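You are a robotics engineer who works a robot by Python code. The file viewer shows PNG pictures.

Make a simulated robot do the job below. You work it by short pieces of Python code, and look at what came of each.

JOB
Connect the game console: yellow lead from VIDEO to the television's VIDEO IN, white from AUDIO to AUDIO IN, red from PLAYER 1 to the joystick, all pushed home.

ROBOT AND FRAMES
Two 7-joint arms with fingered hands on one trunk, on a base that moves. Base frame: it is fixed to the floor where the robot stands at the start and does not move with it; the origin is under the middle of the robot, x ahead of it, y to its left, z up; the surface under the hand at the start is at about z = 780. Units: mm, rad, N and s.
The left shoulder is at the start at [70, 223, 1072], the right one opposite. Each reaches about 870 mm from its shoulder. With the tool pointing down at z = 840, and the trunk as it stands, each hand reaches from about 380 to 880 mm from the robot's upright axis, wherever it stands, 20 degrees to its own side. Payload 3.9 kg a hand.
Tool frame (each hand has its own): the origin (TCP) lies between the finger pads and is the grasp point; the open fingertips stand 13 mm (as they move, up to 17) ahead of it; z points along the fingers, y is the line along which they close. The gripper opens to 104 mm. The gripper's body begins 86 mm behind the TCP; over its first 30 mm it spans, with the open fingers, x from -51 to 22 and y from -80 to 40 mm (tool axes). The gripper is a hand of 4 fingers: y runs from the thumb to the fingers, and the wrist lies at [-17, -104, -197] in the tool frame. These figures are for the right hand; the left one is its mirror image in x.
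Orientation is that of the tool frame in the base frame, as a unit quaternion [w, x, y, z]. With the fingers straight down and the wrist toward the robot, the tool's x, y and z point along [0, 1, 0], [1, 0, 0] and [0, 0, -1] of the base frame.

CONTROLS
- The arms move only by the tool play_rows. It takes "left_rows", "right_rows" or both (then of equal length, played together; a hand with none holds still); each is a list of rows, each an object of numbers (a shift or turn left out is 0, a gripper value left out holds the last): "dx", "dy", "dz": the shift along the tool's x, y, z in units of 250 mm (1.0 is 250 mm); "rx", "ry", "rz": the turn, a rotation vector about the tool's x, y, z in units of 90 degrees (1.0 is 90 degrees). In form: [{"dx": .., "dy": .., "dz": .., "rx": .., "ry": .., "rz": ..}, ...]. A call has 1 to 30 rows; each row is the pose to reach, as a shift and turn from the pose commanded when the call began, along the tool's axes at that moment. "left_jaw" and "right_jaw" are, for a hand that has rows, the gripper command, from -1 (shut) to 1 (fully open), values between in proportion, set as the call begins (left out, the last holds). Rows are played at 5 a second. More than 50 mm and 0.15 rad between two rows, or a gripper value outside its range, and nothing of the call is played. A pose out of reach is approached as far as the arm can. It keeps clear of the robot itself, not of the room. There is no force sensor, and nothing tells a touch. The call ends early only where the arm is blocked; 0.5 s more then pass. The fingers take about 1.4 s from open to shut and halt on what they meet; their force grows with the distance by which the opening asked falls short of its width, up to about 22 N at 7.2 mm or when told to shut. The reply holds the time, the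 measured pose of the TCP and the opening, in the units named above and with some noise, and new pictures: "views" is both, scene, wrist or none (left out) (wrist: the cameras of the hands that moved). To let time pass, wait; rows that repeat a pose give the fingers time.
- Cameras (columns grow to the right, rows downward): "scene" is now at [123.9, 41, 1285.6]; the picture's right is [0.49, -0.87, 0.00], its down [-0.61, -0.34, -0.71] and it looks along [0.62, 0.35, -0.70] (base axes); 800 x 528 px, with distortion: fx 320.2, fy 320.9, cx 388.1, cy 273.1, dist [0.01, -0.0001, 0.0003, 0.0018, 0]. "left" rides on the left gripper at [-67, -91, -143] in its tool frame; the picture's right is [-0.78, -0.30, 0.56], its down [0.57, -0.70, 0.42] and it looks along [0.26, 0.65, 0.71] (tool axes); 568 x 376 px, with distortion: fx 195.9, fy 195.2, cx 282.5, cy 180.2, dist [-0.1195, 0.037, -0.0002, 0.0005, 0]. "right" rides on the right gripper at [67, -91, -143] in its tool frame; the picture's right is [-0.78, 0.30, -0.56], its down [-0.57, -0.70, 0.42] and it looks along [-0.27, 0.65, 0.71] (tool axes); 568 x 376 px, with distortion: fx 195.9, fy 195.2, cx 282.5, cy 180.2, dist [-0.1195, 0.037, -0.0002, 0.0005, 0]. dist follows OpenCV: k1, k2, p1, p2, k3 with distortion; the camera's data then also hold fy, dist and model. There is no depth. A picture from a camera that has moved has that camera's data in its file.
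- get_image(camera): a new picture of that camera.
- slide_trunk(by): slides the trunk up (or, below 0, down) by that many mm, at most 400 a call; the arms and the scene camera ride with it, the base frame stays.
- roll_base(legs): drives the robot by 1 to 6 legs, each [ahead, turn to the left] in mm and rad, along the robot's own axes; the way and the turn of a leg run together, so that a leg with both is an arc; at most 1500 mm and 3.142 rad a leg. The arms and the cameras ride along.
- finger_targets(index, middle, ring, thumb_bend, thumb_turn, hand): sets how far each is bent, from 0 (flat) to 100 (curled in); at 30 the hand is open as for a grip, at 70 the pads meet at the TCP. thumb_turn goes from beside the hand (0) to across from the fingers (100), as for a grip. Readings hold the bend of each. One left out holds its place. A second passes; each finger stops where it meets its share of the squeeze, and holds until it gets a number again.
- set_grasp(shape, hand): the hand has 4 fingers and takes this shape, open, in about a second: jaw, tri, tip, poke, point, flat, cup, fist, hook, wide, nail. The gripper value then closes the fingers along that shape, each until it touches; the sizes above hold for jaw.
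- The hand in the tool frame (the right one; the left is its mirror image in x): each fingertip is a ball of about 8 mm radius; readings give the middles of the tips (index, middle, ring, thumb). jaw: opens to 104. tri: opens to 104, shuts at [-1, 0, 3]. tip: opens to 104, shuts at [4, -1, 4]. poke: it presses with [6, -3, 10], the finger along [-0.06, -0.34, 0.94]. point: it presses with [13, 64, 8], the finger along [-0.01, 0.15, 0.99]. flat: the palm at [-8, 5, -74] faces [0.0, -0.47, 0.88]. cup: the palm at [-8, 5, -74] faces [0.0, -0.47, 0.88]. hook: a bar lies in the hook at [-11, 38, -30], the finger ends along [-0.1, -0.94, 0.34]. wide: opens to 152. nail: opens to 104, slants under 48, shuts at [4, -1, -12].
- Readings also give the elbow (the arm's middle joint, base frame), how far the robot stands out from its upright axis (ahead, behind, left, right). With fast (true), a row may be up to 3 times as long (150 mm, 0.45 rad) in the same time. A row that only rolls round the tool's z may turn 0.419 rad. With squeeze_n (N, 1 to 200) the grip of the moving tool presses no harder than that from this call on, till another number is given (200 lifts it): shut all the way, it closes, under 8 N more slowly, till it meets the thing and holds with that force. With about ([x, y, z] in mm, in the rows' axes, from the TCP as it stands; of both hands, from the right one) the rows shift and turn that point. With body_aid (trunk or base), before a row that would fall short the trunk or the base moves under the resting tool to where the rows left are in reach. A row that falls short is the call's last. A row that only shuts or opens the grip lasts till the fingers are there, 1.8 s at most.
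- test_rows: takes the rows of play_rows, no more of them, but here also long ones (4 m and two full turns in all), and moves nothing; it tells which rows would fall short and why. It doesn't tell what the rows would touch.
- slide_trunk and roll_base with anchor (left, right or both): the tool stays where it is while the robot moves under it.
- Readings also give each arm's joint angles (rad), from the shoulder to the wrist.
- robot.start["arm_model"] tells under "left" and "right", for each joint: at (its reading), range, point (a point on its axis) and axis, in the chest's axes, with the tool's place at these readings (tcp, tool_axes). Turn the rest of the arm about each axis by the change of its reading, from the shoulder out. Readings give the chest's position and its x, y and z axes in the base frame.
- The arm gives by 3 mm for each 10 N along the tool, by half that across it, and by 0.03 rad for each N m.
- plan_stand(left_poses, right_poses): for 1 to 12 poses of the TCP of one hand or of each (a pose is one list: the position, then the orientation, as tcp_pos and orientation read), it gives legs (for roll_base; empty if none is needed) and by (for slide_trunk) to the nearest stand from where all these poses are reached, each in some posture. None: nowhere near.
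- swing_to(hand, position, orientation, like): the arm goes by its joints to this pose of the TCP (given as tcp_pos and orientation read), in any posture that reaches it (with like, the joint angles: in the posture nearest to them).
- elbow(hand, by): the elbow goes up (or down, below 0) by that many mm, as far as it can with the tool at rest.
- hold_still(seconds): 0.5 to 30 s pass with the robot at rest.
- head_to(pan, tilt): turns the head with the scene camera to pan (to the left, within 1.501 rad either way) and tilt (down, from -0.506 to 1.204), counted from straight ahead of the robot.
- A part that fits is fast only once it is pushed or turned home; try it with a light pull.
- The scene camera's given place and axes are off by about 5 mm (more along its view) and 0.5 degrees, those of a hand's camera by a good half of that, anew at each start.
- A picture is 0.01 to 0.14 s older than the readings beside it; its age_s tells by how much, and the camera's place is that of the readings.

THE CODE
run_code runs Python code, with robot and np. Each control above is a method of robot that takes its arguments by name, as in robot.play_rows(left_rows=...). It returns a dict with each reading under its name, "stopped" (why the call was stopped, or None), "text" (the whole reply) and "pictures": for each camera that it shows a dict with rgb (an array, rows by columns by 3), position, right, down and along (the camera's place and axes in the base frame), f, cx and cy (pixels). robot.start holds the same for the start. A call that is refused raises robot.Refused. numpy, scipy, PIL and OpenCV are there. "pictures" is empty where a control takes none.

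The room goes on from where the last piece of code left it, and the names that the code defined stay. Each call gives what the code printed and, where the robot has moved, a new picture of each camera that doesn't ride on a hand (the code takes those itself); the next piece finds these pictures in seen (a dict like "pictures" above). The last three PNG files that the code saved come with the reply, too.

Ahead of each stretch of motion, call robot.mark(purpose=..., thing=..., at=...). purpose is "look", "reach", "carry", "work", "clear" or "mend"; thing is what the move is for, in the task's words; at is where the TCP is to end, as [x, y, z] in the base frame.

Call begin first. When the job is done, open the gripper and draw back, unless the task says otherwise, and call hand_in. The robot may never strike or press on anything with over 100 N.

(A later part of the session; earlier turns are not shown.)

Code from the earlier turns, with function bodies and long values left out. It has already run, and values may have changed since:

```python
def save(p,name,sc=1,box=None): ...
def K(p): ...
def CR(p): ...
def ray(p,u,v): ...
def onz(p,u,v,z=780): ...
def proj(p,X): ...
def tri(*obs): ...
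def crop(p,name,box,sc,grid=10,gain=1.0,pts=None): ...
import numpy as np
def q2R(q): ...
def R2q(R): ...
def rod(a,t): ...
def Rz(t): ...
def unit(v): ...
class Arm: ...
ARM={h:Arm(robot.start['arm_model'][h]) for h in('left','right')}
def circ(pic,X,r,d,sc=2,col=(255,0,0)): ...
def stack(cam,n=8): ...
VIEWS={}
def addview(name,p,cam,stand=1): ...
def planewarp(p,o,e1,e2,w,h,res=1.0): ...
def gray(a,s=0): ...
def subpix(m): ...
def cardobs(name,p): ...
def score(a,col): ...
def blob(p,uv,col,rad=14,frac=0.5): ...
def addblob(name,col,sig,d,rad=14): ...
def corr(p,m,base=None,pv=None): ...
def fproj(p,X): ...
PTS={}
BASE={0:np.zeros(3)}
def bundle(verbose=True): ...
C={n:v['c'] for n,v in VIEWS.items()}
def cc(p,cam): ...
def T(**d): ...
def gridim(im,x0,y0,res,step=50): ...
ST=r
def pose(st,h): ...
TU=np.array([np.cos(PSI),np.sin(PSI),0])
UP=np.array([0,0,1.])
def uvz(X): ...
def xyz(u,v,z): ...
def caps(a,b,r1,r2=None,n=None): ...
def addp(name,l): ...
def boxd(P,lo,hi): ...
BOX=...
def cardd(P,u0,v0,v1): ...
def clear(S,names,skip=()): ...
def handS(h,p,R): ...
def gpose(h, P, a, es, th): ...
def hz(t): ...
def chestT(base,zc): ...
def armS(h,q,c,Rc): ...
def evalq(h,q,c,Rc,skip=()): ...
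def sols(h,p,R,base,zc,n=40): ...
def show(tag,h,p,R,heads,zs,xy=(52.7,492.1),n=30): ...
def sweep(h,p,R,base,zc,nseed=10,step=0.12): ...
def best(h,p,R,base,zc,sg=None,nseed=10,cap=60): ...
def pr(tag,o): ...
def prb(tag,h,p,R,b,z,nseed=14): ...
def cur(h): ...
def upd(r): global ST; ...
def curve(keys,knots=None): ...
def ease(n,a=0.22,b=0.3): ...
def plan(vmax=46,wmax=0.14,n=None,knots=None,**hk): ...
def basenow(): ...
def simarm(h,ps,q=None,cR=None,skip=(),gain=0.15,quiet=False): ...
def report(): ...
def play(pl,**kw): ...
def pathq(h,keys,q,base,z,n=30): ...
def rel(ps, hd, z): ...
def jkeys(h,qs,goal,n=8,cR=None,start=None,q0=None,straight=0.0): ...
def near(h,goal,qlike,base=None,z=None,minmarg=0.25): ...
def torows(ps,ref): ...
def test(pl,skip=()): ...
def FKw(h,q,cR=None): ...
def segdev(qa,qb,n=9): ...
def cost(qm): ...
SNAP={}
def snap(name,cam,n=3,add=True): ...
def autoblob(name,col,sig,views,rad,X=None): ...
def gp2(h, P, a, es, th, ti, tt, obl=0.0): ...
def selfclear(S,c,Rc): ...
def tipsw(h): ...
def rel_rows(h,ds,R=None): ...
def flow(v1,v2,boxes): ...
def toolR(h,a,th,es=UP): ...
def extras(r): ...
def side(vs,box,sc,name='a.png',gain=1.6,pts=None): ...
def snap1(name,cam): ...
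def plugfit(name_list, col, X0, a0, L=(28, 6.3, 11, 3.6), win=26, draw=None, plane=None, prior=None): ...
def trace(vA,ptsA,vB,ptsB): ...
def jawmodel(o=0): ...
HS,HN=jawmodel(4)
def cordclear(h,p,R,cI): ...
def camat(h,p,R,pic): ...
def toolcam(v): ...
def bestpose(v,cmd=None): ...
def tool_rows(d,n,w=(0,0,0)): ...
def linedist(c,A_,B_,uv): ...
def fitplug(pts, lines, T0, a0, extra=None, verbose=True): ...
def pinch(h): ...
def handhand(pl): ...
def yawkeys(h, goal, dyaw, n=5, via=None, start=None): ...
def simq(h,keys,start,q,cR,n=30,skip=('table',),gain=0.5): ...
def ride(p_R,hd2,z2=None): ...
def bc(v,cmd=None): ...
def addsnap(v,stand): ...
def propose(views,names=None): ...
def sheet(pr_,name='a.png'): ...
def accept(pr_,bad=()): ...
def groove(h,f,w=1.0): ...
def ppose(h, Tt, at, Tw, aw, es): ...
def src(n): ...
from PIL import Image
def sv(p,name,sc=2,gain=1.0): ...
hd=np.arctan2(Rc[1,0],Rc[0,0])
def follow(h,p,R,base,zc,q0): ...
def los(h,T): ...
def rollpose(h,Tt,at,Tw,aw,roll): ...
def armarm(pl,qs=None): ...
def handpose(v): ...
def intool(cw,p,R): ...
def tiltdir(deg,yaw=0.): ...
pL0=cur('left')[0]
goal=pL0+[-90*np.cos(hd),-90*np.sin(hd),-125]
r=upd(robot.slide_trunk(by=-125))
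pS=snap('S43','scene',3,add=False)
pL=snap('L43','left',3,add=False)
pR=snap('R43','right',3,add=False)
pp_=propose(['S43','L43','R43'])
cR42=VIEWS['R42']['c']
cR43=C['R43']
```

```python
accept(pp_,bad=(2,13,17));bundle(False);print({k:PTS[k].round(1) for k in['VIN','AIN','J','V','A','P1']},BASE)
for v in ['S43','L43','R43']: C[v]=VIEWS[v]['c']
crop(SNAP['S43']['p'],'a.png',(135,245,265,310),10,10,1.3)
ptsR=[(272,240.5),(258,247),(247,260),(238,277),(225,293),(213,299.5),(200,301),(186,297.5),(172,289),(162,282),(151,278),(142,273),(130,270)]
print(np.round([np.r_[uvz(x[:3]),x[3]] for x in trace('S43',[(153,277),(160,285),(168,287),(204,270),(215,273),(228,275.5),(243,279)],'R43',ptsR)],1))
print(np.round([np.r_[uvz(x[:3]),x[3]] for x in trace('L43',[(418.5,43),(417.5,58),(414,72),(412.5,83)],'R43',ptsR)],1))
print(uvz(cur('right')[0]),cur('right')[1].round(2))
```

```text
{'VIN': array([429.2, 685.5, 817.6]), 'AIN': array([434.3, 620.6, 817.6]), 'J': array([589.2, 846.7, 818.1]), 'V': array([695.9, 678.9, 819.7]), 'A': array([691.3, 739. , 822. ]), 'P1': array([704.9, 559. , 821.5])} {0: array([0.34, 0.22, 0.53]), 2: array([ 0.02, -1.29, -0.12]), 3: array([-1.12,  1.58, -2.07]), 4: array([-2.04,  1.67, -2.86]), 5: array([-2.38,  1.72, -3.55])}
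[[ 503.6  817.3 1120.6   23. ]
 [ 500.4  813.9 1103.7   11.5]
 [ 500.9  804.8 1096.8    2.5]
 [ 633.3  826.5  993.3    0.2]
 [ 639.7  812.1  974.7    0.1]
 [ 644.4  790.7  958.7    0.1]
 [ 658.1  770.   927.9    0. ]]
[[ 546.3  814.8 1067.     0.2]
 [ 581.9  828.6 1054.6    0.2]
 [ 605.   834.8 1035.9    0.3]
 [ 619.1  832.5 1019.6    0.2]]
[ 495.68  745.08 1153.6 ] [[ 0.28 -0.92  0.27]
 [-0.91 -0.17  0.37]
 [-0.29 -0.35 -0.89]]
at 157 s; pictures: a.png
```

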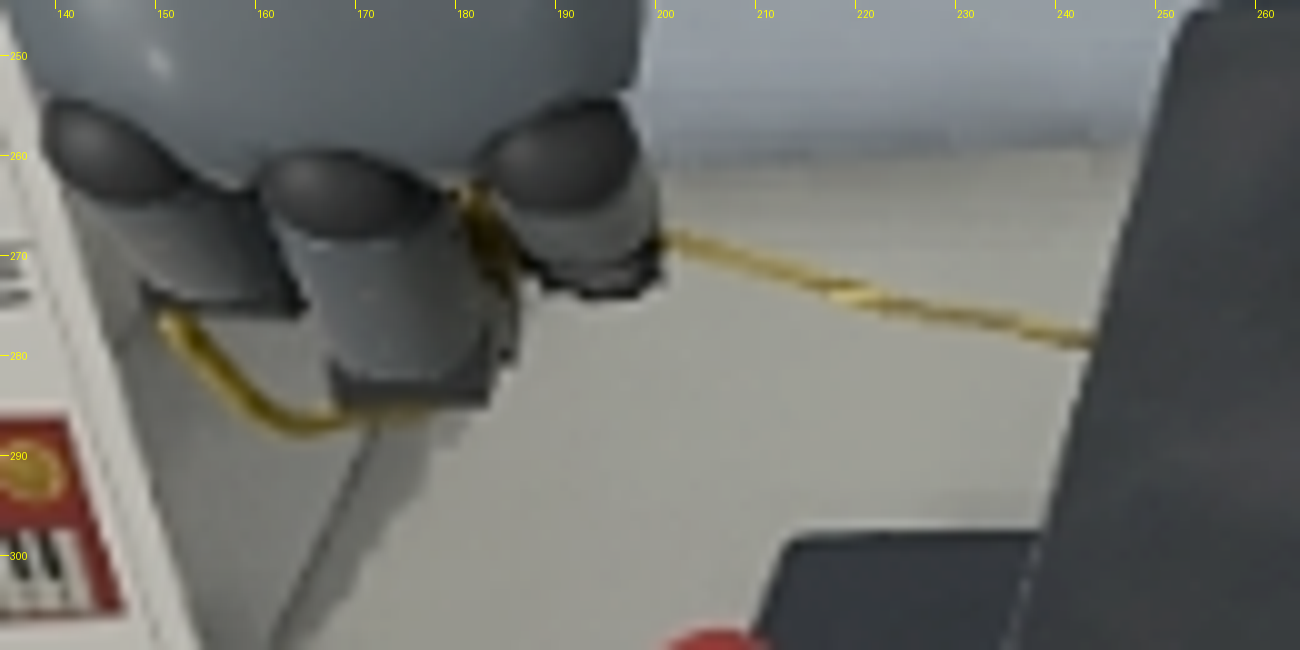

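```python
VIN=PTS['VIN'].copy();AIN=PTS['AIN'].copy()
c,Rc=basenow();hd=np.arctan2(Rc[1,0],Rc[0,0]);BS=(c[0],c[1],hd);print(BS,c)
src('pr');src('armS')
spot=xyz(390,770,781)
for yaw in (170,195,220,245,270,295):
    es=hz(np.radians(yaw))
    for lean in (-15,15):
        a=unit(-UP*np.cos(np.radians(lean))-es*np.sin(np.radians(lean)))  # lean>0: rear toward the hand
        g=gpose('left',spot-29*a,a,es,np.radians(42))
        for zc in (1230,1310):
            o=[e for e in best('left',*g,BS,zc,1,12) if e['q'][4]<0]
            print(yaw,lean,zc,clear(handS('left',*g),HN),end=' ');pr('',o[:1])
```

```text
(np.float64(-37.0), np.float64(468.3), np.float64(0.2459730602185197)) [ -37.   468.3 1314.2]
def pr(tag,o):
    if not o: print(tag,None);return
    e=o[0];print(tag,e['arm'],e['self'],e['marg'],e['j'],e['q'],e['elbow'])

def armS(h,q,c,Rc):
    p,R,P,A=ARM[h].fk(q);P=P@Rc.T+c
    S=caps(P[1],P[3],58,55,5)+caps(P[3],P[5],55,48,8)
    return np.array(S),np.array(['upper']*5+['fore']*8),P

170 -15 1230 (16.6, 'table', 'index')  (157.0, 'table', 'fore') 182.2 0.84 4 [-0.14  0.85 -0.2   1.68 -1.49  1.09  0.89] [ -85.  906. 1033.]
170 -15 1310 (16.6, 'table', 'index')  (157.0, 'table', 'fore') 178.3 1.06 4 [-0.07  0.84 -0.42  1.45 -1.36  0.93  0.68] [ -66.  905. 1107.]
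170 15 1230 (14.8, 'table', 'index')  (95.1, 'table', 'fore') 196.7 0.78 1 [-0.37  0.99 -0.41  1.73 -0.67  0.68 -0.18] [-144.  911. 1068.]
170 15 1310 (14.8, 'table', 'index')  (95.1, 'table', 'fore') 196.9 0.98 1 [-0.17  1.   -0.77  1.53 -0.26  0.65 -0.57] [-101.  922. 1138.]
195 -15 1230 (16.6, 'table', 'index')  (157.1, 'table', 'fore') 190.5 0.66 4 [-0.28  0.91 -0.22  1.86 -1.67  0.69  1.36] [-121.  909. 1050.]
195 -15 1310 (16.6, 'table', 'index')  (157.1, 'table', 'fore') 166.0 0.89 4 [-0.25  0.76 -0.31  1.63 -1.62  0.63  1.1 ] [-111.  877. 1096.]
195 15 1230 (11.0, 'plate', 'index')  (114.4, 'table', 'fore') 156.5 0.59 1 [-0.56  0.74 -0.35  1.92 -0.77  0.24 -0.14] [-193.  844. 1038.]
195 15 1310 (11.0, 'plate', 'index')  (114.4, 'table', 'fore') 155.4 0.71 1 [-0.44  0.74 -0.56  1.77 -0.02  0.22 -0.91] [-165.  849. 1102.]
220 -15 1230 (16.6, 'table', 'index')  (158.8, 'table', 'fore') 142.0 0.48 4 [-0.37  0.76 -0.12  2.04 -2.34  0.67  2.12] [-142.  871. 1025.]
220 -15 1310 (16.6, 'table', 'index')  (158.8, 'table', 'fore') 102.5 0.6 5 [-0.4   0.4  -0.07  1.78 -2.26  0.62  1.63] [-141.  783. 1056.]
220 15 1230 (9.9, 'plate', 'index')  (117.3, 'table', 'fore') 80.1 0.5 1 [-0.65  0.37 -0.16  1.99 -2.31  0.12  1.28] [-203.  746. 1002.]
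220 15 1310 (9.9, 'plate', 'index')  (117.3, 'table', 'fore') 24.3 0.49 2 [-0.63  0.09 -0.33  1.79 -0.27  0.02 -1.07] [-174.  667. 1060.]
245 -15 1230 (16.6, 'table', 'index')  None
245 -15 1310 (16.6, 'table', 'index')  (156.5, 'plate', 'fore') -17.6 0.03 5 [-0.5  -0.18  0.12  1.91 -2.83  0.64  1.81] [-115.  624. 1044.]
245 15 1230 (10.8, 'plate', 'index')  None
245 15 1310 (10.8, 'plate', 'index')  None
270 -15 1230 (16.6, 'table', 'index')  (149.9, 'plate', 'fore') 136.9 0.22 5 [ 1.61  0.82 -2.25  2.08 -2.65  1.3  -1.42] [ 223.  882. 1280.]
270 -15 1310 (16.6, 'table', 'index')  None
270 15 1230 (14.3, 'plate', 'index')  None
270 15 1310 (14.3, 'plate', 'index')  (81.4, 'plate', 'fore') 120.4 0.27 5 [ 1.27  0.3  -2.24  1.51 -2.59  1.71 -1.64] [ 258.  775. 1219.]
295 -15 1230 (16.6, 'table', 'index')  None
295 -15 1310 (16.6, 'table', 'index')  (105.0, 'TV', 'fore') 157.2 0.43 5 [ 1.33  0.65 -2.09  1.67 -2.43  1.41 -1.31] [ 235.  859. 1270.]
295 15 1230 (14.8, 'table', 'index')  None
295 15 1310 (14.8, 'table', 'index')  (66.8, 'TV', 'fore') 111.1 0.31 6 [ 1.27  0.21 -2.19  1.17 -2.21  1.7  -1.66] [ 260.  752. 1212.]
at 157 s; pictures: none, as the robot has not moved
```

```python
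def fams(h,p,R,base,zc,nseed=16):
    o=best(h,p,R,base,zc,None,nseed);seen_={}
    for e in o:
        k=(int(np.sign(e['q'][5])),int(e['q'][2]*(1 if h=='left' else 1)<-1.4)-int(e['q'][2]>1.4))
        if k not in seen_: seen_[k]=e
    for k,e in sorted(seen_.items()): pr('   '+str(k),[e])
for th_ in (62,75):
  a_t=np.array([-np.cos(np.radians(th_)),0,np.sin(np.radians(th_))]);T_t=np.array([2.5,0,3])+30*a_t
  for nm,S_ in (('VIN',VIN),('AIN',AIN)):
    g=ppose('left',T_t,a_t,S_,TU,UP)
    for zc in (1150,1230,1310):
        print(th_,nm,zc);fams('left',*g,BS,zc)
```

```text
62 VIN 1150
   (-1, 0) (71.6, 'table', 'fore') 28.8 0.11 7 [ 0.07  0.46 -1.08  1.92 -0.92 -1.65  2.9 ] [-15. 810. 880.]
   (-1, 1) (71.6, 'table', 'fore') 98.1 0.15 3 [ 1.71  0.34 -2.42  2.19  0.71 -1.8  -1.93] [ 282.  758. 1186.]
   (1, 0) (71.6, 'table', 'fore') 39.3 0.26 6 [ 0.15  0.55 -0.92  2.21  2.38  1.75 -0.51] [  8. 841. 897.]
62 VIN 1230
   (-1, 0) (71.6, 'table', 'fore') 12.9 0.1 7 [-0.35  0.03 -0.69  1.62 -1.43 -1.09  2.9 ] [-97. 670. 950.]
   (-1, 1) (71.6, 'table', 'fore') 122.3 0.15 6 [ 1.36  0.35 -2.38  1.92  0.47 -1.86 -2.05] [ 263.  787. 1166.]
   (1, 0) (71.6, 'table', 'fore') 40.4 0.52 4 [-0.11  0.34 -0.8   1.99  2.14  1.42 -0.48] [-55. 773. 950.]
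62 VIN 1310
   (-1, 0) (71.6, 'table', 'fore') 79.9 0.11 7 [ 0.23  0.42 -1.35  1.4  -0.78 -1.56 -2.89] [  29.  807. 1044.]
   (-1, 1) (71.6, 'table', 'fore') 98.2 0.28 6 [ 0.52  0.48 -1.71  1.46 -0.43 -1.72 -2.68] [  99.  832. 1078.]
   (1, 0) (71.7, 'table', 'fore') 63.2 0.66 2 [-0.1   0.26 -0.81  1.71  2.05  1.31 -0.29] [ -45.  752. 1025.]
   (1, 1) (71.6, 'table', 'fore') 104.6 0.11 5 [ 0.61  0.49 -1.51  1.62  2.75  1.77  0.2 ] [ 127.  837. 1096.]
62 AIN 1150
   (-1, 0) (71.6, 'table', 'fore') 11.9 0.14 7 [ 0.07  0.24 -1.12  1.78 -1.02 -1.69  2.86] [ -1. 751. 864.]
   (1, 1) (71.6, 'table', 'fore') 87.4 0.35 6 [ 1.88  0.01 -2.2   1.76 -2.07  1.65  0.96] [ 282.  645. 1205.]
62 AIN 1230
   (-1, 0) (71.7, 'table', 'fore') 8.2 0.04 7 [-0.22  0.02 -0.87  1.51 -1.37 -1.3   2.96] [-63. 673. 943.]
   (-1, 1) (71.6, 'table', 'fore') 67.4 0.08 7 [ 0.48  0.39 -1.57  1.63 -0.52 -1.89 -2.92] [ 99. 807. 986.]
   (1, 0) (71.6, 'table', 'fore') 45.8 0.27 6 [ 0.21  0.34 -1.09  1.87  2.28  1.74 -0.33] [ 34. 786. 957.]
   (1, 1) (71.6, 'table', 'fore') 95.8 0.29 3 [ 1.61 -0.07 -2.27  1.54 -2.22  1.67  0.94] [ 280.  650. 1204.]
62 AIN 1310
   (-1, 0) (71.6, 'table', 'fore') 46.9 0.06 7 [ 0.19  0.22 -1.32  1.26 -0.87 -1.58 -2.94] [  32.  750. 1028.]
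   (-1, 1) (71.6, 'table', 'fore') 61.4 0.24 7 [ 0.45  0.29 -1.63  1.32 -0.51 -1.75 -2.76] [  94.  777. 1053.]
   (1, 0) (71.7, 'table', 'fore') 42.6 0.52 6 [ 0.04  0.18 -0.98  1.59  2.08  1.48 -0.23] [  -2.  735. 1022.]
   (1, 1) (71.6, 'table', 'fore') 73.5 0.17 5 [ 0.58  0.31 -1.48  1.51  2.69  1.82  0.14] [ 133.  786. 1076.]
75 VIN 1150
   (-1, 1) (32.7, 'table', 'fore') 67.9 0.09 6 [ 0.5   0.65 -1.56  1.87 -0.69 -1.92 -2.85] [ 83. 873. 937.]
   (1, 0) (32.7, 'table', 'fore') 25.2 0.36 4 [-0.14  0.38 -0.83  2.15  1.97  1.42 -0.4 ] [-67. 780. 873.]
75 VIN 1230
   (-1, 0) (32.7, 'table', 'fore') 72.8 0.19 7 [ 0.26  0.51 -1.39  1.57 -0.9  -1.69 -2.81] [ 32. 831. 975.]
   (-1, 1) (32.7, 'table', 'fore') 78.5 0.25 6 [ 0.37  0.54 -1.51  1.58 -0.79 -1.76 -2.75] [ 57. 842. 987.]
   (1, 0) (32.7, 'table', 'fore') 53.4 0.62 4 [-0.21  0.26 -0.79  1.89  1.83  1.26 -0.22] [-79. 742. 947.]
   (1, 1) (32.7, 'table', 'fore') 101.7 0.17 6 [ 1.46  0.03 -2.36  1.57 -2.47  1.83  1.14] [ 277.  691. 1169.]
75 VIN 1310
   (-1, 0) (32.7, 'table', 'fore') 74.0 0.34 7 [ 0.16  0.34 -1.29  1.2  -1.05 -1.52 -2.66] [  16.  783. 1033.]
   (-1, 1) (32.7, 'table', 'fore') 78.5 0.38 7 [ 0.24  0.37 -1.41  1.22 -0.93 -1.58 -2.62] [  35.  794. 1040.]
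   (1, 0) (32.7, 'table', 'fore') 60.0 0.66 2 [-0.06  0.25 -0.9   1.57  1.85  1.32  0.04] [ -36.  750. 1024.]
   (1, 1) (32.7, 'table', 'fore') 92.1 0.25 6 [ 0.49  0.43 -1.48  1.51  2.45  1.76  0.32] [ 100.  818. 1071.]
75 AIN 1150
   (-1, 1) (32.7, 'table', 'fore') 86.3 0.13 3 [ 1.8  -0.08 -2.43  2.    1.02 -1.82 -1.64] [ 281.  635. 1174.]
   (1, 0) (32.7, 'table', 'fore') 25.3 0.31 6 [ 0.11  0.34 -1.06  2.04  2.01  1.69 -0.35] [  5. 781. 872.]
75 AIN 1230
   (-1, 0) (32.8, 'table', 'fore') 51.9 0.14 7 [ 0.25  0.31 -1.38  1.44 -0.96 -1.73 -2.86] [ 41. 777. 956.]
   (-1, 1) (32.7, 'table', 'fore') 57.6 0.19 7 [ 0.34  0.34 -1.49  1.45 -0.84 -1.8  -2.81] [ 65. 787. 965.]
   (1, 0) (32.7, 'table', 'fore') 39.4 0.56 2 [-0.11  0.16 -0.93  1.78  1.79  1.41 -0.21] [-45. 720. 941.]
   (1, 1) (32.7, 'table', 'fore') 80.2 0.04 6 [ 0.59  0.38 -1.49  1.72  2.5   1.97  0.15] [ 132.  806. 1003.]
75 AIN 1310
   (-1, 0) (32.7, 'table', 'fore') 36.8 0.34 7 [ 0.22  0.18 -1.38  1.07 -1.   -1.6  -2.66] [  41.  738. 1028.]
   (-1, 1) (32.7, 'table', 'fore') 39.8 0.35 6 [ 0.29  0.2  -1.49  1.09 -0.88 -1.66 -2.62] [  57.  746. 1033.]
   (1, 0) (32.7, 'table', 'fore') 29.5 0.52 2 [ 0.01  0.12 -0.99  1.44  1.83  1.43  0.04] [  -8.  715. 1020.]
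   (1, 1) (32.7, 'table', 'fore') 62.3 0.21 3 [ 1.16 -0.17 -2.35  1.11 -2.59  1.79  0.98] [ 235.  651. 1164.]
at 157 s; pictures: none, as the robot has not moved
```

```python
for yaw in (230,250,270,290,310):
    es=hz(np.radians(yaw))
    for lean in (-15,0,15):
        a=unit(-UP*np.cos(np.radians(lean))-es*np.sin(np.radians(lean)))
        g=gpose('left',spot-29*a,a,es,np.radians(42))
        for zc in (1310,):
            o=[e for e in best('left',*g,BS,zc,1,14) if e['q'][4]>0]
            print(yaw,lean,zc,clear(handS('left',*g),HN),end=' ');pr('',o[:1])
```

```text
230 -15 1310 (16.6, 'table', 'index')  None
230 0 1310 (16.4, 'table', 'index')  (138.1, 'table', 'fore') 139.9 0.21 5 [ 0.27  1.13 -1.17  2.07  2.66  0.89 -2.51] [ -11.  959. 1173.]
230 15 1310 (10.0, 'plate', 'index')  None
250 -15 1310 (16.6, 'table', 'index')  None
250 0 1310 (16.4, 'table', 'index')  (131.9, 'table', 'fore') 106.6 0.23 5 [-0.05  0.8  -0.77  2.02  2.63  1.09 -2.74] [ -64.  891. 1094.]
250 15 1310 (11.4, 'plate', 'index')  (96.4, 'table', 'fore') 110.6 0.4 5 [ 0.29  0.81 -1.25  1.92  2.46  1.45 -2.53] [  20.  903. 1104.]
270 -15 1310 (16.6, 'table', 'index')  (149.9, 'plate', 'fore') 1.8 0.15 7 [-0.44 -0.07 -0.09  1.99  2.68  0.82  2.85] [-111.  652. 1036.]
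270 0 1310 (16.4, 'table', 'index')  (121.2, 'plate', 'fore') 93.1 0.3 5 [ 0.    0.6  -0.75  1.92  2.56  1.4  -2.66] [ -37.  849. 1060.]
270 15 1310 (14.3, 'plate', 'index')  None
290 -15 1310 (16.6, 'table', 'index')  None
290 0 1310 (16.4, 'table', 'index')  (98.4, 'TV', 'fore') 82.3 0.36 6 [ 0.06  0.39 -0.66  1.77  2.47  1.64 -2.59] [  -6.  801. 1037.]
290 15 1310 (14.8, 'table', 'index')  (80.1, 'plate', 'fore') 50.6 0.28 7 [ 0.07  0.2  -0.67  1.57  2.15  1.69 -2.72] [  11.  749. 1025.]
310 -15 1310 (16.6, 'table', 'index')  (71.2, 'TV', 'fore') 40.4 0.43 6 [-0.09  0.12 -0.32  1.81  2.39  1.57 -2.55] [ -29.  725. 1020.]
310 0 1310 (16.4, 'table', 'index')  (39.2, 'TV', 'fore') 29.0 0.27 6 [ 0.06  0.08 -0.42  1.59  2.23  1.74 -2.59] [  18.  721. 1023.]
310 15 1310 (8.4, 'TV', 'index')  None
at 157 s; pictures: none, as the robot has not moved
```

```python
qG=[1.895,0.218,-2.108,1.918,-2.316,0.967,-2.597]
for sp in ((390,770),(350,555),(375,665)):
  spot=xyz(*sp,781)
  for yaw in (195,215,235,255):
    es=hz(np.radians(yaw));a=-UP
    g=gpose('left',spot-29*a,a,es,np.radians(42))
    for zc in (1220,1290):
        print(sp,yaw,zc,clear(handS('left',*g),HN),end=' ');pr('',follow('left',*g,BS,zc,qG)[:1])
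```

```text
(390, 770) 195 1220 (16.1, 'plate', 'index')  None
(390, 770) 195 1290 (16.1, 'plate', 'index')  None
(390, 770) 215 1220 (16.0, 'plate', 'index')  None
(390, 770) 215 1290 (16.0, 'plate', 'index')  None
(390, 770) 235 1220 (16.4, 'table', 'index')  None
(390, 770) 235 1290 (16.4, 'table', 'index')  None
(390, 770) 255 1220 (16.4, 'table', 'index')  (130.2, 'table', 'fore') 106.7 0.16 5 [ 1.69  0.54 -2.39  2.1  -2.7   1.47 -1.43] [ 264.  813. 1270.]
(390, 770) 255 1290 (16.4, 'table', 'index')  (130.2, 'table', 'fore') 127.6 0.12 5 [ 1.52  0.4  -2.44  1.88 -2.74  1.44 -1.37] [ 273.  790. 1276.]
(350, 555) 195 1220 (16.4, 'table', 'index')  None
(350, 555) 195 1290 (16.4, 'table', 'index')  None
(350, 555) 215 1220 (16.4, 'table', 'index')  (156.7, 'table', 'fore') 24.2 0.17 5 [ 1.96 -0.17 -2.3   2.12 -2.69  1.47 -1.31] [ 267.  593. 1274.]
(350, 555) 215 1290 (16.4, 'table', 'index')  (156.7, 'table', 'fore') 45.7 0.1 2 [ 1.75 -0.3  -2.45  1.9  -2.74  1.46 -1.29] [ 262.  584. 1277.]
(350, 555) 235 1220 (16.4, 'table', 'index')  (152.9, 'table', 'fore') 22.2 0.36 2 [ 1.79 -0.05 -2.16  1.98 -2.48  1.58 -1.45] [ 282.  639. 1248.]
(350, 555) 235 1290 (16.4, 'table', 'index')  (152.9, 'table', 'fore') 52.5 0.26 2 [ 1.59 -0.14 -2.29  1.77 -2.58  1.56 -1.45] [ 275.  633. 1254.]
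(350, 555) 255 1220 (16.4, 'table', 'index')  (141.1, 'table', 'fore') 37.0 0.34 2 [ 1.74 -0.06 -2.1   1.78 -2.21  1.64 -1.43] [ 282.  638. 1234.]
(350, 555) 255 1290 (16.4, 'table', 'index')  (141.1, 'table', 'fore') 68.8 0.32 6 [ 1.44 -0.06 -2.14  1.6  -2.45  1.69 -1.52] [ 273.  661. 1223.]
(375, 665) 195 1220 (5.9, 'plate', 'index')  None
(375, 665) 195 1290 (5.9, 'plate', 'index')  None
(375, 665) 215 1220 (5.9, 'plate', 'index')  None
(375, 665) 215 1290 (5.9, 'plate', 'index')  None
(375, 665) 235 1220 (5.9, 'plate', 'index')  (142.0, 'table', 'fore') 59.2 0.17 3 [ 1.81  0.15 -2.39  2.14 -2.69  1.49 -1.32] [ 287.  695. 1271.]
(375, 665) 235 1290 (5.9, 'plate', 'index')  (142.0, 'table', 'fore') 86.9 0.09 5 [ 1.6   0.07 -2.47  1.93 -2.77  1.49 -1.32] [ 286.  694. 1272.]
(375, 665) 255 1220 (5.9, 'plate', 'index')  (133.4, 'table', 'fore') 75.9 0.36 3 [ 1.67  0.29 -2.21  2.   -2.48  1.6  -1.45] [ 286.  742. 1244.]
(375, 665) 255 1290 (5.9, 'plate', 'index')  (133.4, 'table', 'fore') 102.4 0.29 5 [ 1.49  0.19 -2.27  1.79 -2.58  1.57 -1.44] [ 281.  733. 1251.]
at 157 s; pictures: none, as the robot has not moved
```

```python
spot=xyz(395,770,781);es=hz(np.radians(185));a=-UP
gG=gpose('left',spot-29*a,a,es,np.radians(45))
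rdy=(gG[0]-100*gG[1][:,2]+[0,0,15],gG[1]);print(rdy[0])
qD=[-0.25,0.76,-0.31,1.63,-1.62,0.63,1.1]
o=follow('left',*rdy,BS,c[2],qD);pr('rdy',o[:1]);qR=o[0]['q']
o=follow('left',*gG,BS,c[2],qR);pr('grip',o[:1]);qGr=o[0]['q']
def jpath(h,q0,q1,n=12,cR=None):
    c,Rc=cR or basenow();o='right' if h=='left' else 'left'
    So=np.vstack([armS(o,np.array(ST[o+'_joint angles']),c,Rc)[0][3:],handS(o,*cur(o))])
    for s in np.linspace(0,1,n):
        q=(1-s)*np.array(q0)+s*np.array(q1);p,R,_,_=ARM[h].fk(q);p=c+Rc@p;R=Rc@R;e=evalq(h,q,c,Rc)
        S=np.vstack([armS(h,q,c,Rc)[0][3:],handS(h,p,R)]);D=np.linalg.norm(S[:,None,:3]-So[None,:,:3],axis=2)-S[:,3:4]-So[None,:,3]
        print(round(s,2),uvz(p).round(),clear(handS(h,p,R),HN),e['arm'],'self',e['self'],selfclear(handS(h,p,R),c,Rc),'other',D.min().round(),e['elbow'])
jpath('left',ST['left_joint angles'],qR)
```

```text
[263.35 787.31 897.48]
rdy (236.8, 'table', 'fore') 68.5 0.54 1 [-0.61  0.24  0.2   1.97 -1.81  1.16  0.66] [-188.  724. 1072.]
grip (136.3, 'table', 'fore') 184.2 0.92 4 [-0.23  0.9  -0.54  1.6  -1.    0.45  0.38] [-112.  902. 1123.]
0.0 [329. 612. 863.] (39.2, 'plate', 'ring') (160.6, 'table', 'fore') self 58.2 103.3 other 76.0 [ 253.  705. 1192.]
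0.09 [255. 545. 835.] (47.8, 'table', 'mid') (188.5, 'TV', 'upper') self 24.6 60.3 other 103.0 [ 231.  713. 1155.]
0.18 [199. 474. 838.] (87.9, 'table', 'thumb') (194.8, 'TV', 'upper') self -3.0 9.3 other 136.0 [ 204.  719. 1123.]
0.27 [169. 407. 863.] (124.9, 'table', 'thumb') (213.3, 'TV', 'upper') self -36.3 -38.7 other 173.0 [ 172.  725. 1094.]
0.36 [170. 356. 901.] (149.3, 'table', 'thumb') (241.6, 'TV', 'upper') self 0.9 -2.4 other 143.0 [ 137.  730. 1069.]
0.45 [200. 328. 938.] (165.1, 'table', 'thumb') (222.9, 'TV', 'fore') self 21.5 34.6 other 109.0 [  97.  735. 1050.]
0.55 [248. 332. 964.] (169.2, 'TV', 'cam') (178.9, 'TV', 'fore') self 12.1 56.9 other 116.0 [  54.  737. 1036.]
0.64 [303. 368. 974.] (145.0, 'TV', 'wrist') (146.3, 'TV', 'fore') self 12.2 103.3 other 149.0 [   7.  739. 1028.]
0.73 [349. 437. 964.] (112.1, 'TV', 'thumb') (129.5, 'TV', 'fore') self 22.9 156.7 other 120.0 [ -41.  738. 1027.]
0.82 [372. 532. 942.] (92.2, 'TV', 'thumb') (140.4, 'TV', 'fore') self 47.0 157.5 other 119.0 [ -91.  736. 1033.]
0.91 [365. 645. 915.] (94.4, 'TV', 'ring') (190.8, 'TV', 'fore') self 65.0 163.2 other 171.0 [-141.  731. 1049.]
1.0 [323. 765. 898.] (93.4, 'plate', 'index') (236.9, 'table', 'fore') self 68.5 190.0 other 219.0 [-188.  724. 1072.]
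at 157 s; pictures: none, as the robot has not moved
```

```python
qU=[1.45,0.4,-2.2,1.75,-2.5,1.5,-1.4]
RR=cur('right')[1]
def sdist(A_,B_): return float((np.linalg.norm(A_[:,None,:3]-B_[None,:,:3],axis=2)-A_[:,3:4]-B_[None,:,3]).min())
for sp in ((395,770),):
  spot=xyz(*sp,781)
  for lean,ldir in ((0,0),(25,0),(25,60),(25,-60),(25,90),(25,-90)):
    a=unit(-UP*np.cos(np.radians(lean))-hz(np.radians(ldir))*np.sin(np.radians(lean)))
    top=spot+[0,0,470]+hz(np.radians(ldir))*lean*3;pR_=top+[0,-60,35]
    cord=np.c_[np.linspace(spot-70*a,top,25),np.full(25,2)]
    for yaw in (250,275,300):
        g=gpose('left',spot-29*a,a,hz(np.radians(yaw)),np.radians(45))
        o=follow('left',*g,BS,c[2],qU)
        if not o: print(lean,ldir,yaw,None);continue
        e=o[0];S=armS('left',e['q'],c,Rc)[0]
        print(lean,ldir,yaw,clear(handS('left',*g),HN),'cord',round(sdist(S,cord)),'R',round(sdist(S,handS('right',pR_,RR))),end=' ');pr('',[e])
```

```text
0 0 250 (16.6, 'table', 'index') cord 18 R -27  (137.2, 'table', 'fore') 133.2 0.03 5 [ 1.5   0.35 -2.51  1.84 -2.83  1.36 -1.29] [ 274.  782. 1291.]
0 0 275 (16.6, 'table', 'index') cord 20 R 7  (125.3, 'plate', 'fore') 139.4 0.3 3 [ 1.4   0.44 -2.27  1.66 -2.52  1.44 -1.42] [ 261.  807. 1271.]
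0 0 300 (16.6, 'table', 'index') cord 16 R 23  (68.0, 'TV', 'fore') 137.3 0.46 3 [ 1.31  0.45 -2.1   1.41 -2.25  1.54 -1.45] [ 254.  810. 1249.]
25 0 250 (8.6, 'table', 'index') cord 74 R 92  (91.4, 'TV', 'fore') 162.3 0.4 3 [ 1.42  0.7  -2.17  1.7  -2.46  0.98 -2.12] [ 234.  868. 1303.]
25 0 275 (7.6, 'table', 'index') cord 63 R 98  (50.2, 'TV', 'fore') 152.2 0.55 5 [ 1.27  0.61 -1.97  1.47 -2.31  1.32 -2.14] [ 235.  851. 1254.]
25 0 300 (-7.7, 'TV', 'wrist') cord 55 R 72  (-5.1, 'TV', 'fore') 129.1 0.52 3 [ 1.27  0.38 -2.05  1.1  -2.01  1.48 -2.05] [ 255.  794. 1233.]
25 60 250 (14.8, 'table', 'index') cord 80 R 236  (140.9, 'TV', 'fore') 166.2 0.05 5 [ 0.08  1.   -0.66  1.88 -2.82  0.81 -2.87] [ -37.  938. 1145.]
25 60 275 (11.7, 'table', 'index') cord 59 R 65  (82.1, 'TV', 'fore') 175.5 0.46 5 [ 1.35  0.86 -2.06  1.7  -2.41  0.98 -1.78] [ 204.  904. 1300.]
25 60 300 (9.3, 'table', 'index') cord 35 R 71  (15.7, 'TV', 'fore') 167.3 0.73 3 [ 1.2   0.77 -1.84  1.43 -2.12  1.27 -1.89] [ 206.  891. 1257.]
25 -60 250 (0.4, 'plate', 'index') cord 54 R 49  (113.4, 'plate', 'fore') 128.6 0.22 3 [ 1.42  0.33 -2.35  1.64 -2.59  1.38 -1.92] [ 271.  776. 1266.]
25 -60 275 (10.0, 'table', 'index') cord 52 R 74  (81.6, 'plate', 'fore') 116.2 0.37 6 [ 1.26  0.26 -2.18  1.34 -2.44  1.63 -1.91] [ 258.  765. 1218.]
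25 -60 300 (-4.2, 'table', 'cam') cord 60 R 76  (35.7, 'TV', 'fore') 90.1 0.28 3 [ 1.22  0.05 -2.28  0.87 -2.06  1.72 -1.8 ] [ 253.  710. 1191.]
25 90 250 None
25 90 275 (15.5, 'table', 'index') cord 43 R -4  (133.5, 'TV', 'fore') 163.3 0.16 5 [ 1.51  0.72 -2.35  1.85 -2.7   0.99 -1.16] [ 235.  869. 1325.]
25 90 300 (12.2, 'table', 'index') cord 31 R 40  (60.9, 'TV', 'fore') 174.2 0.59 3 [ 1.28  0.84 -1.98  1.62 -2.25  1.14 -1.54] [ 202.  903. 1284.]
25 -90 250 (2.8, 'plate', 'index') cord 20 R 37  (88.1, 'table', 'fore') 114.2 0.15 3 [ 1.34  0.2  -2.42  1.6  -2.7   1.61 -1.75] [ 267.  749. 1232.]
25 -90 275 (-7.8, 'table', 'cam') cord 26 R 53  (55.6, 'plate', 'fore') 99.8 0.24 3 [ 1.25  0.12 -2.32  1.27 -2.42  1.75 -1.65] [ 257.  728. 1202.]
25 -90 300 (-16.0, 'table', 'cam') cord 39 R 63  (47.9, 'table', 'fore') 83.8 0.21 6 [ 1.19  0.01 -2.33  0.88 -2.11  1.8  -1.54] [ 248.  700. 1183.]
at 157 s; pictures: none, as the robot has not moved
```

```python
pR,RR=cur('right')
ksR=[(xyz(505,705,1245),RR),(xyz(495,690,1310),RR),(xyz(460,692,1345),RR),(xyz(410,700,1345),RR)]
pl=plan(right=ksR,vmax=18)
armarm(pl)
if test(pl):
    robot.mark(purpose='mend',thing="yellow lead's slipped plug",at=[float(x) for x in ksR[-1][0].round()])
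    r=play(pl);report()
    pS=snap('S44','scene',3,add=False);pL=snap('L44','left',3,add=False);pR=snap('R44','right',3,add=False)
    sv(pS,'s.png',2);sv(pL,'l.png',2,1.2);sv(pR,'r.png',2,1.2)
```

```text
arm-arm (76, 0)
right 22 rows hand (123.9, 'TV', 'index', 0) arm (278.0, 'handle', 'fore', 0) marg (0.24, 6, 13) self 106.1 q [ 1.97  0.46 -1.3   1.11 -0.81  1.64  1.07] elbow [ 353.  365. 1461.]
['every row is in reach']
right err [-1.14  0.64 -1.  ] mrad [0. 0. 0.]
["right joints allow a turn about the tool's z of: [1.745, -4.363]"]
left [282.1 636.6 861.5] w 0.0 q [ 1.22  0.04 -2.22  1.68 -2.52  2.01  1.03] elbow [253.6, 704.0, 1191.8] arm (160.2, 'table', 'fore') hand (38.0, 'plate', 'ring')
right [ 353.8  730.1 1344. ] w 0.3 q [ 1.83  0.38 -1.04  1.09 -1.04  1.76  1.15] elbow [365.1, 377.5, 1424.5] arm (380.0, 'wall', 'fore') hand (322.4, 'TV', 'index')
t 161.8 chest [-37.5, 469.0, 1314.0] [-36.1, 468.0, 0.245]
at 165 s; pictures: scene, s.png, l.png, r.png
```

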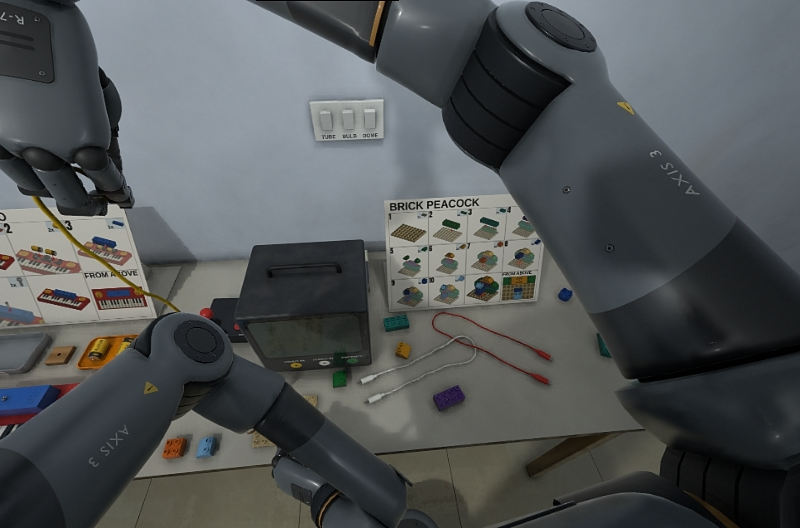

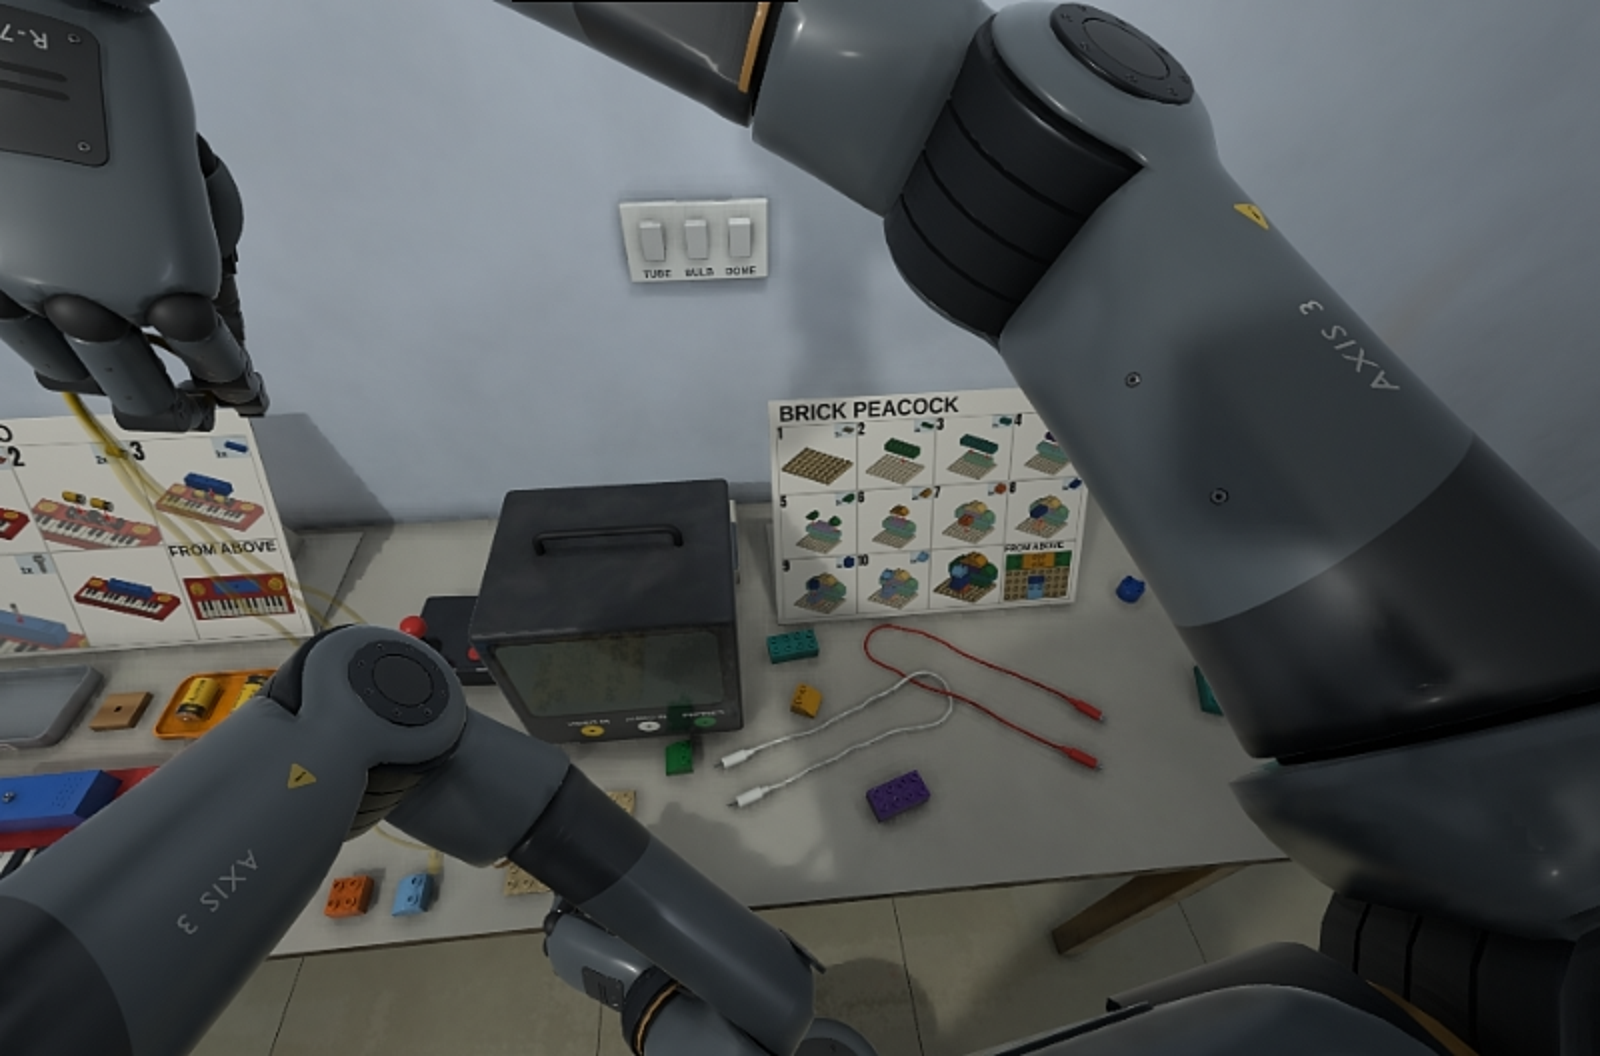

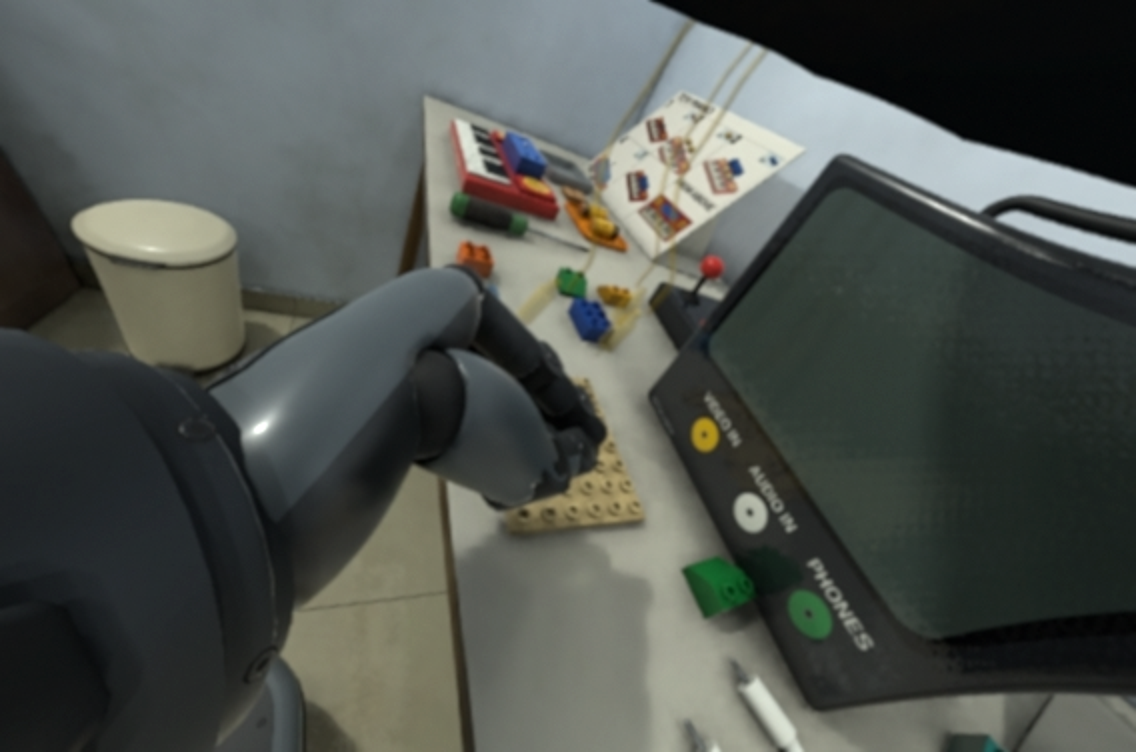

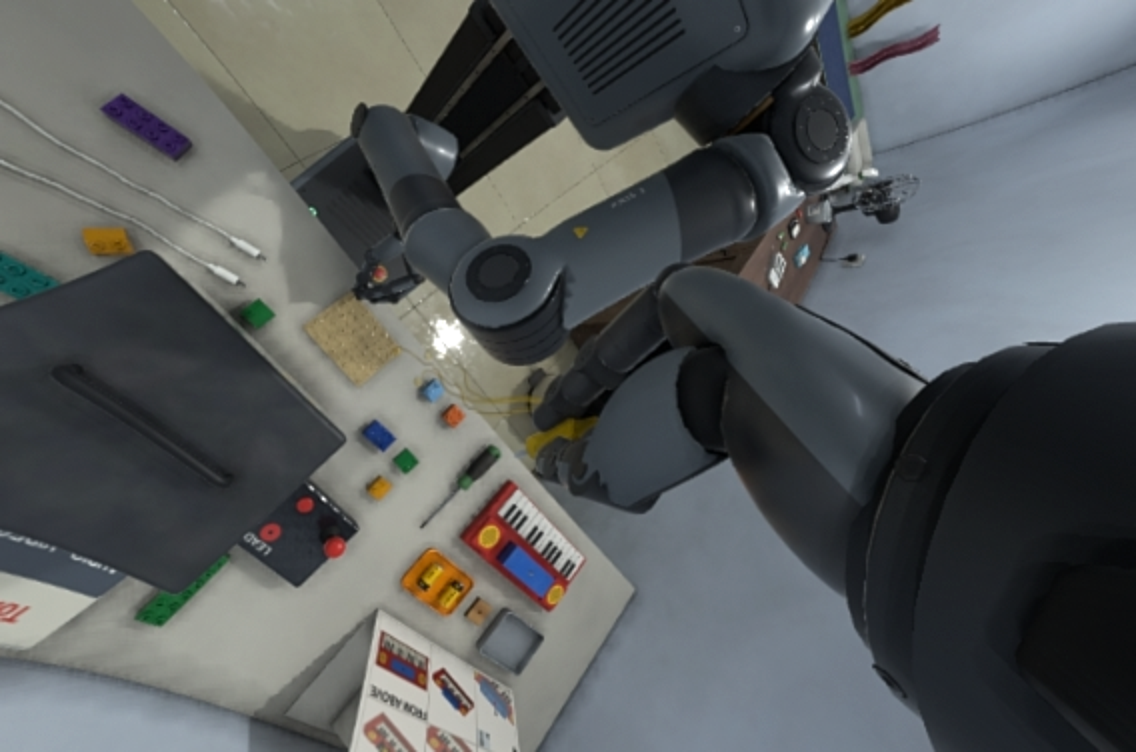

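```python
r=upd(robot.hold_still(seconds=6))
ims=[]
for i in range(6):
    p=robot.get_image(camera='left');ims.append(p['pictures']['left']['rgb'][20:200,230:380]);print(p.get('time'),end=' ')
Image.fromarray(np.hstack(ims)).resize((1800,360),Image.BICUBIC).save('a.png')
```

```text
None None None None None None
at 176 s; pictures: scene, a.png
```

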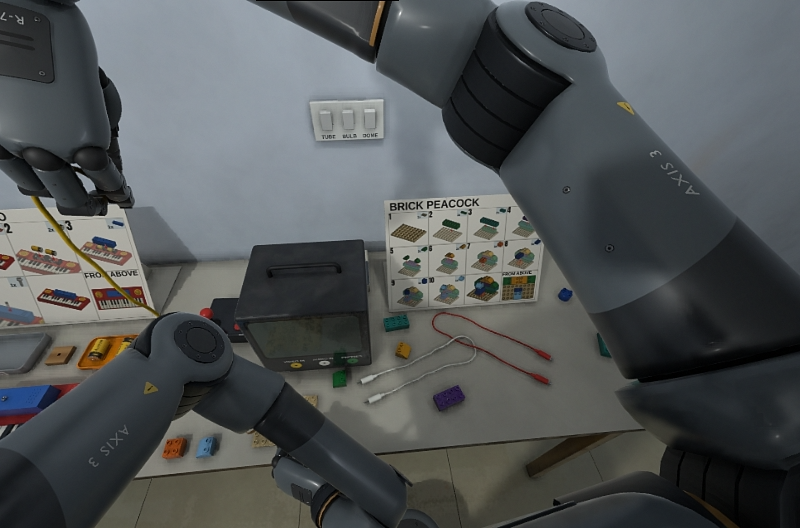

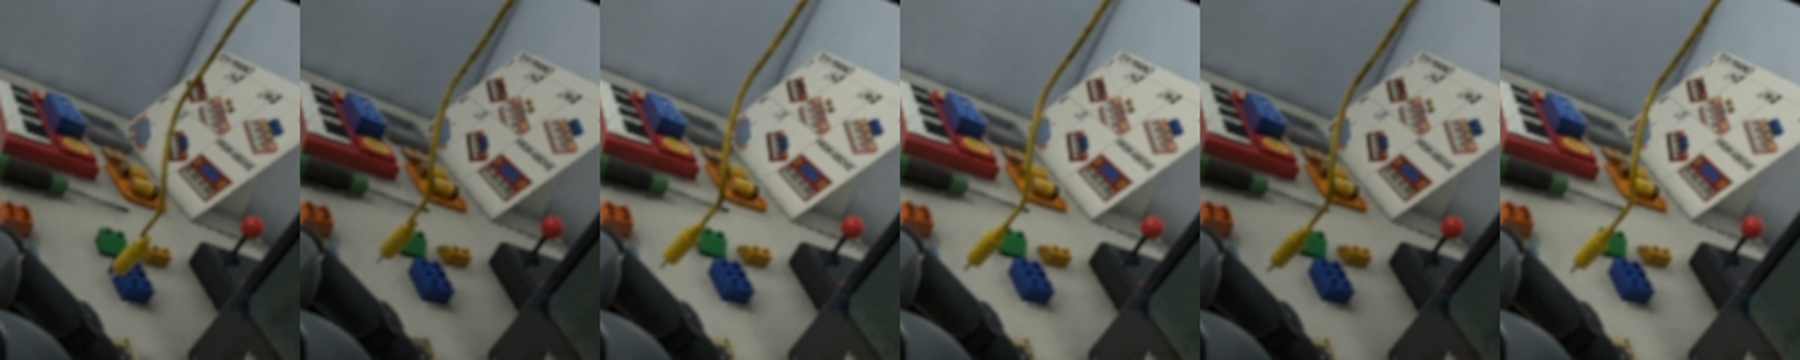

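```python
Ls=[];Rs=[]
for i in range(6):
    Ls.append(robot.get_image(camera='left')['pictures']['left']);Rs.append(robot.get_image(camera='right')['pictures']['right'])
import io
def tile(ps,box,sc,name,gain=1.4,ncol=3):
    ims=[]
    for p in ps:
        b=io.BytesIO();b.name='t.png';crop(p,b,box,sc,10,gain);b.seek(0);ims.append(np.array(Image.open(b)))
    Image.fromarray(np.vstack([np.hstack(ims[i:i+ncol]) for i in range(0,len(ims),ncol)])).save(name)
tile(Ls,(250,100,320,170),7,'a.png');tile(Rs,(190,160,260,225),7,'b.png')
```

```text
at 177 s; pictures: a.png, b.png
```

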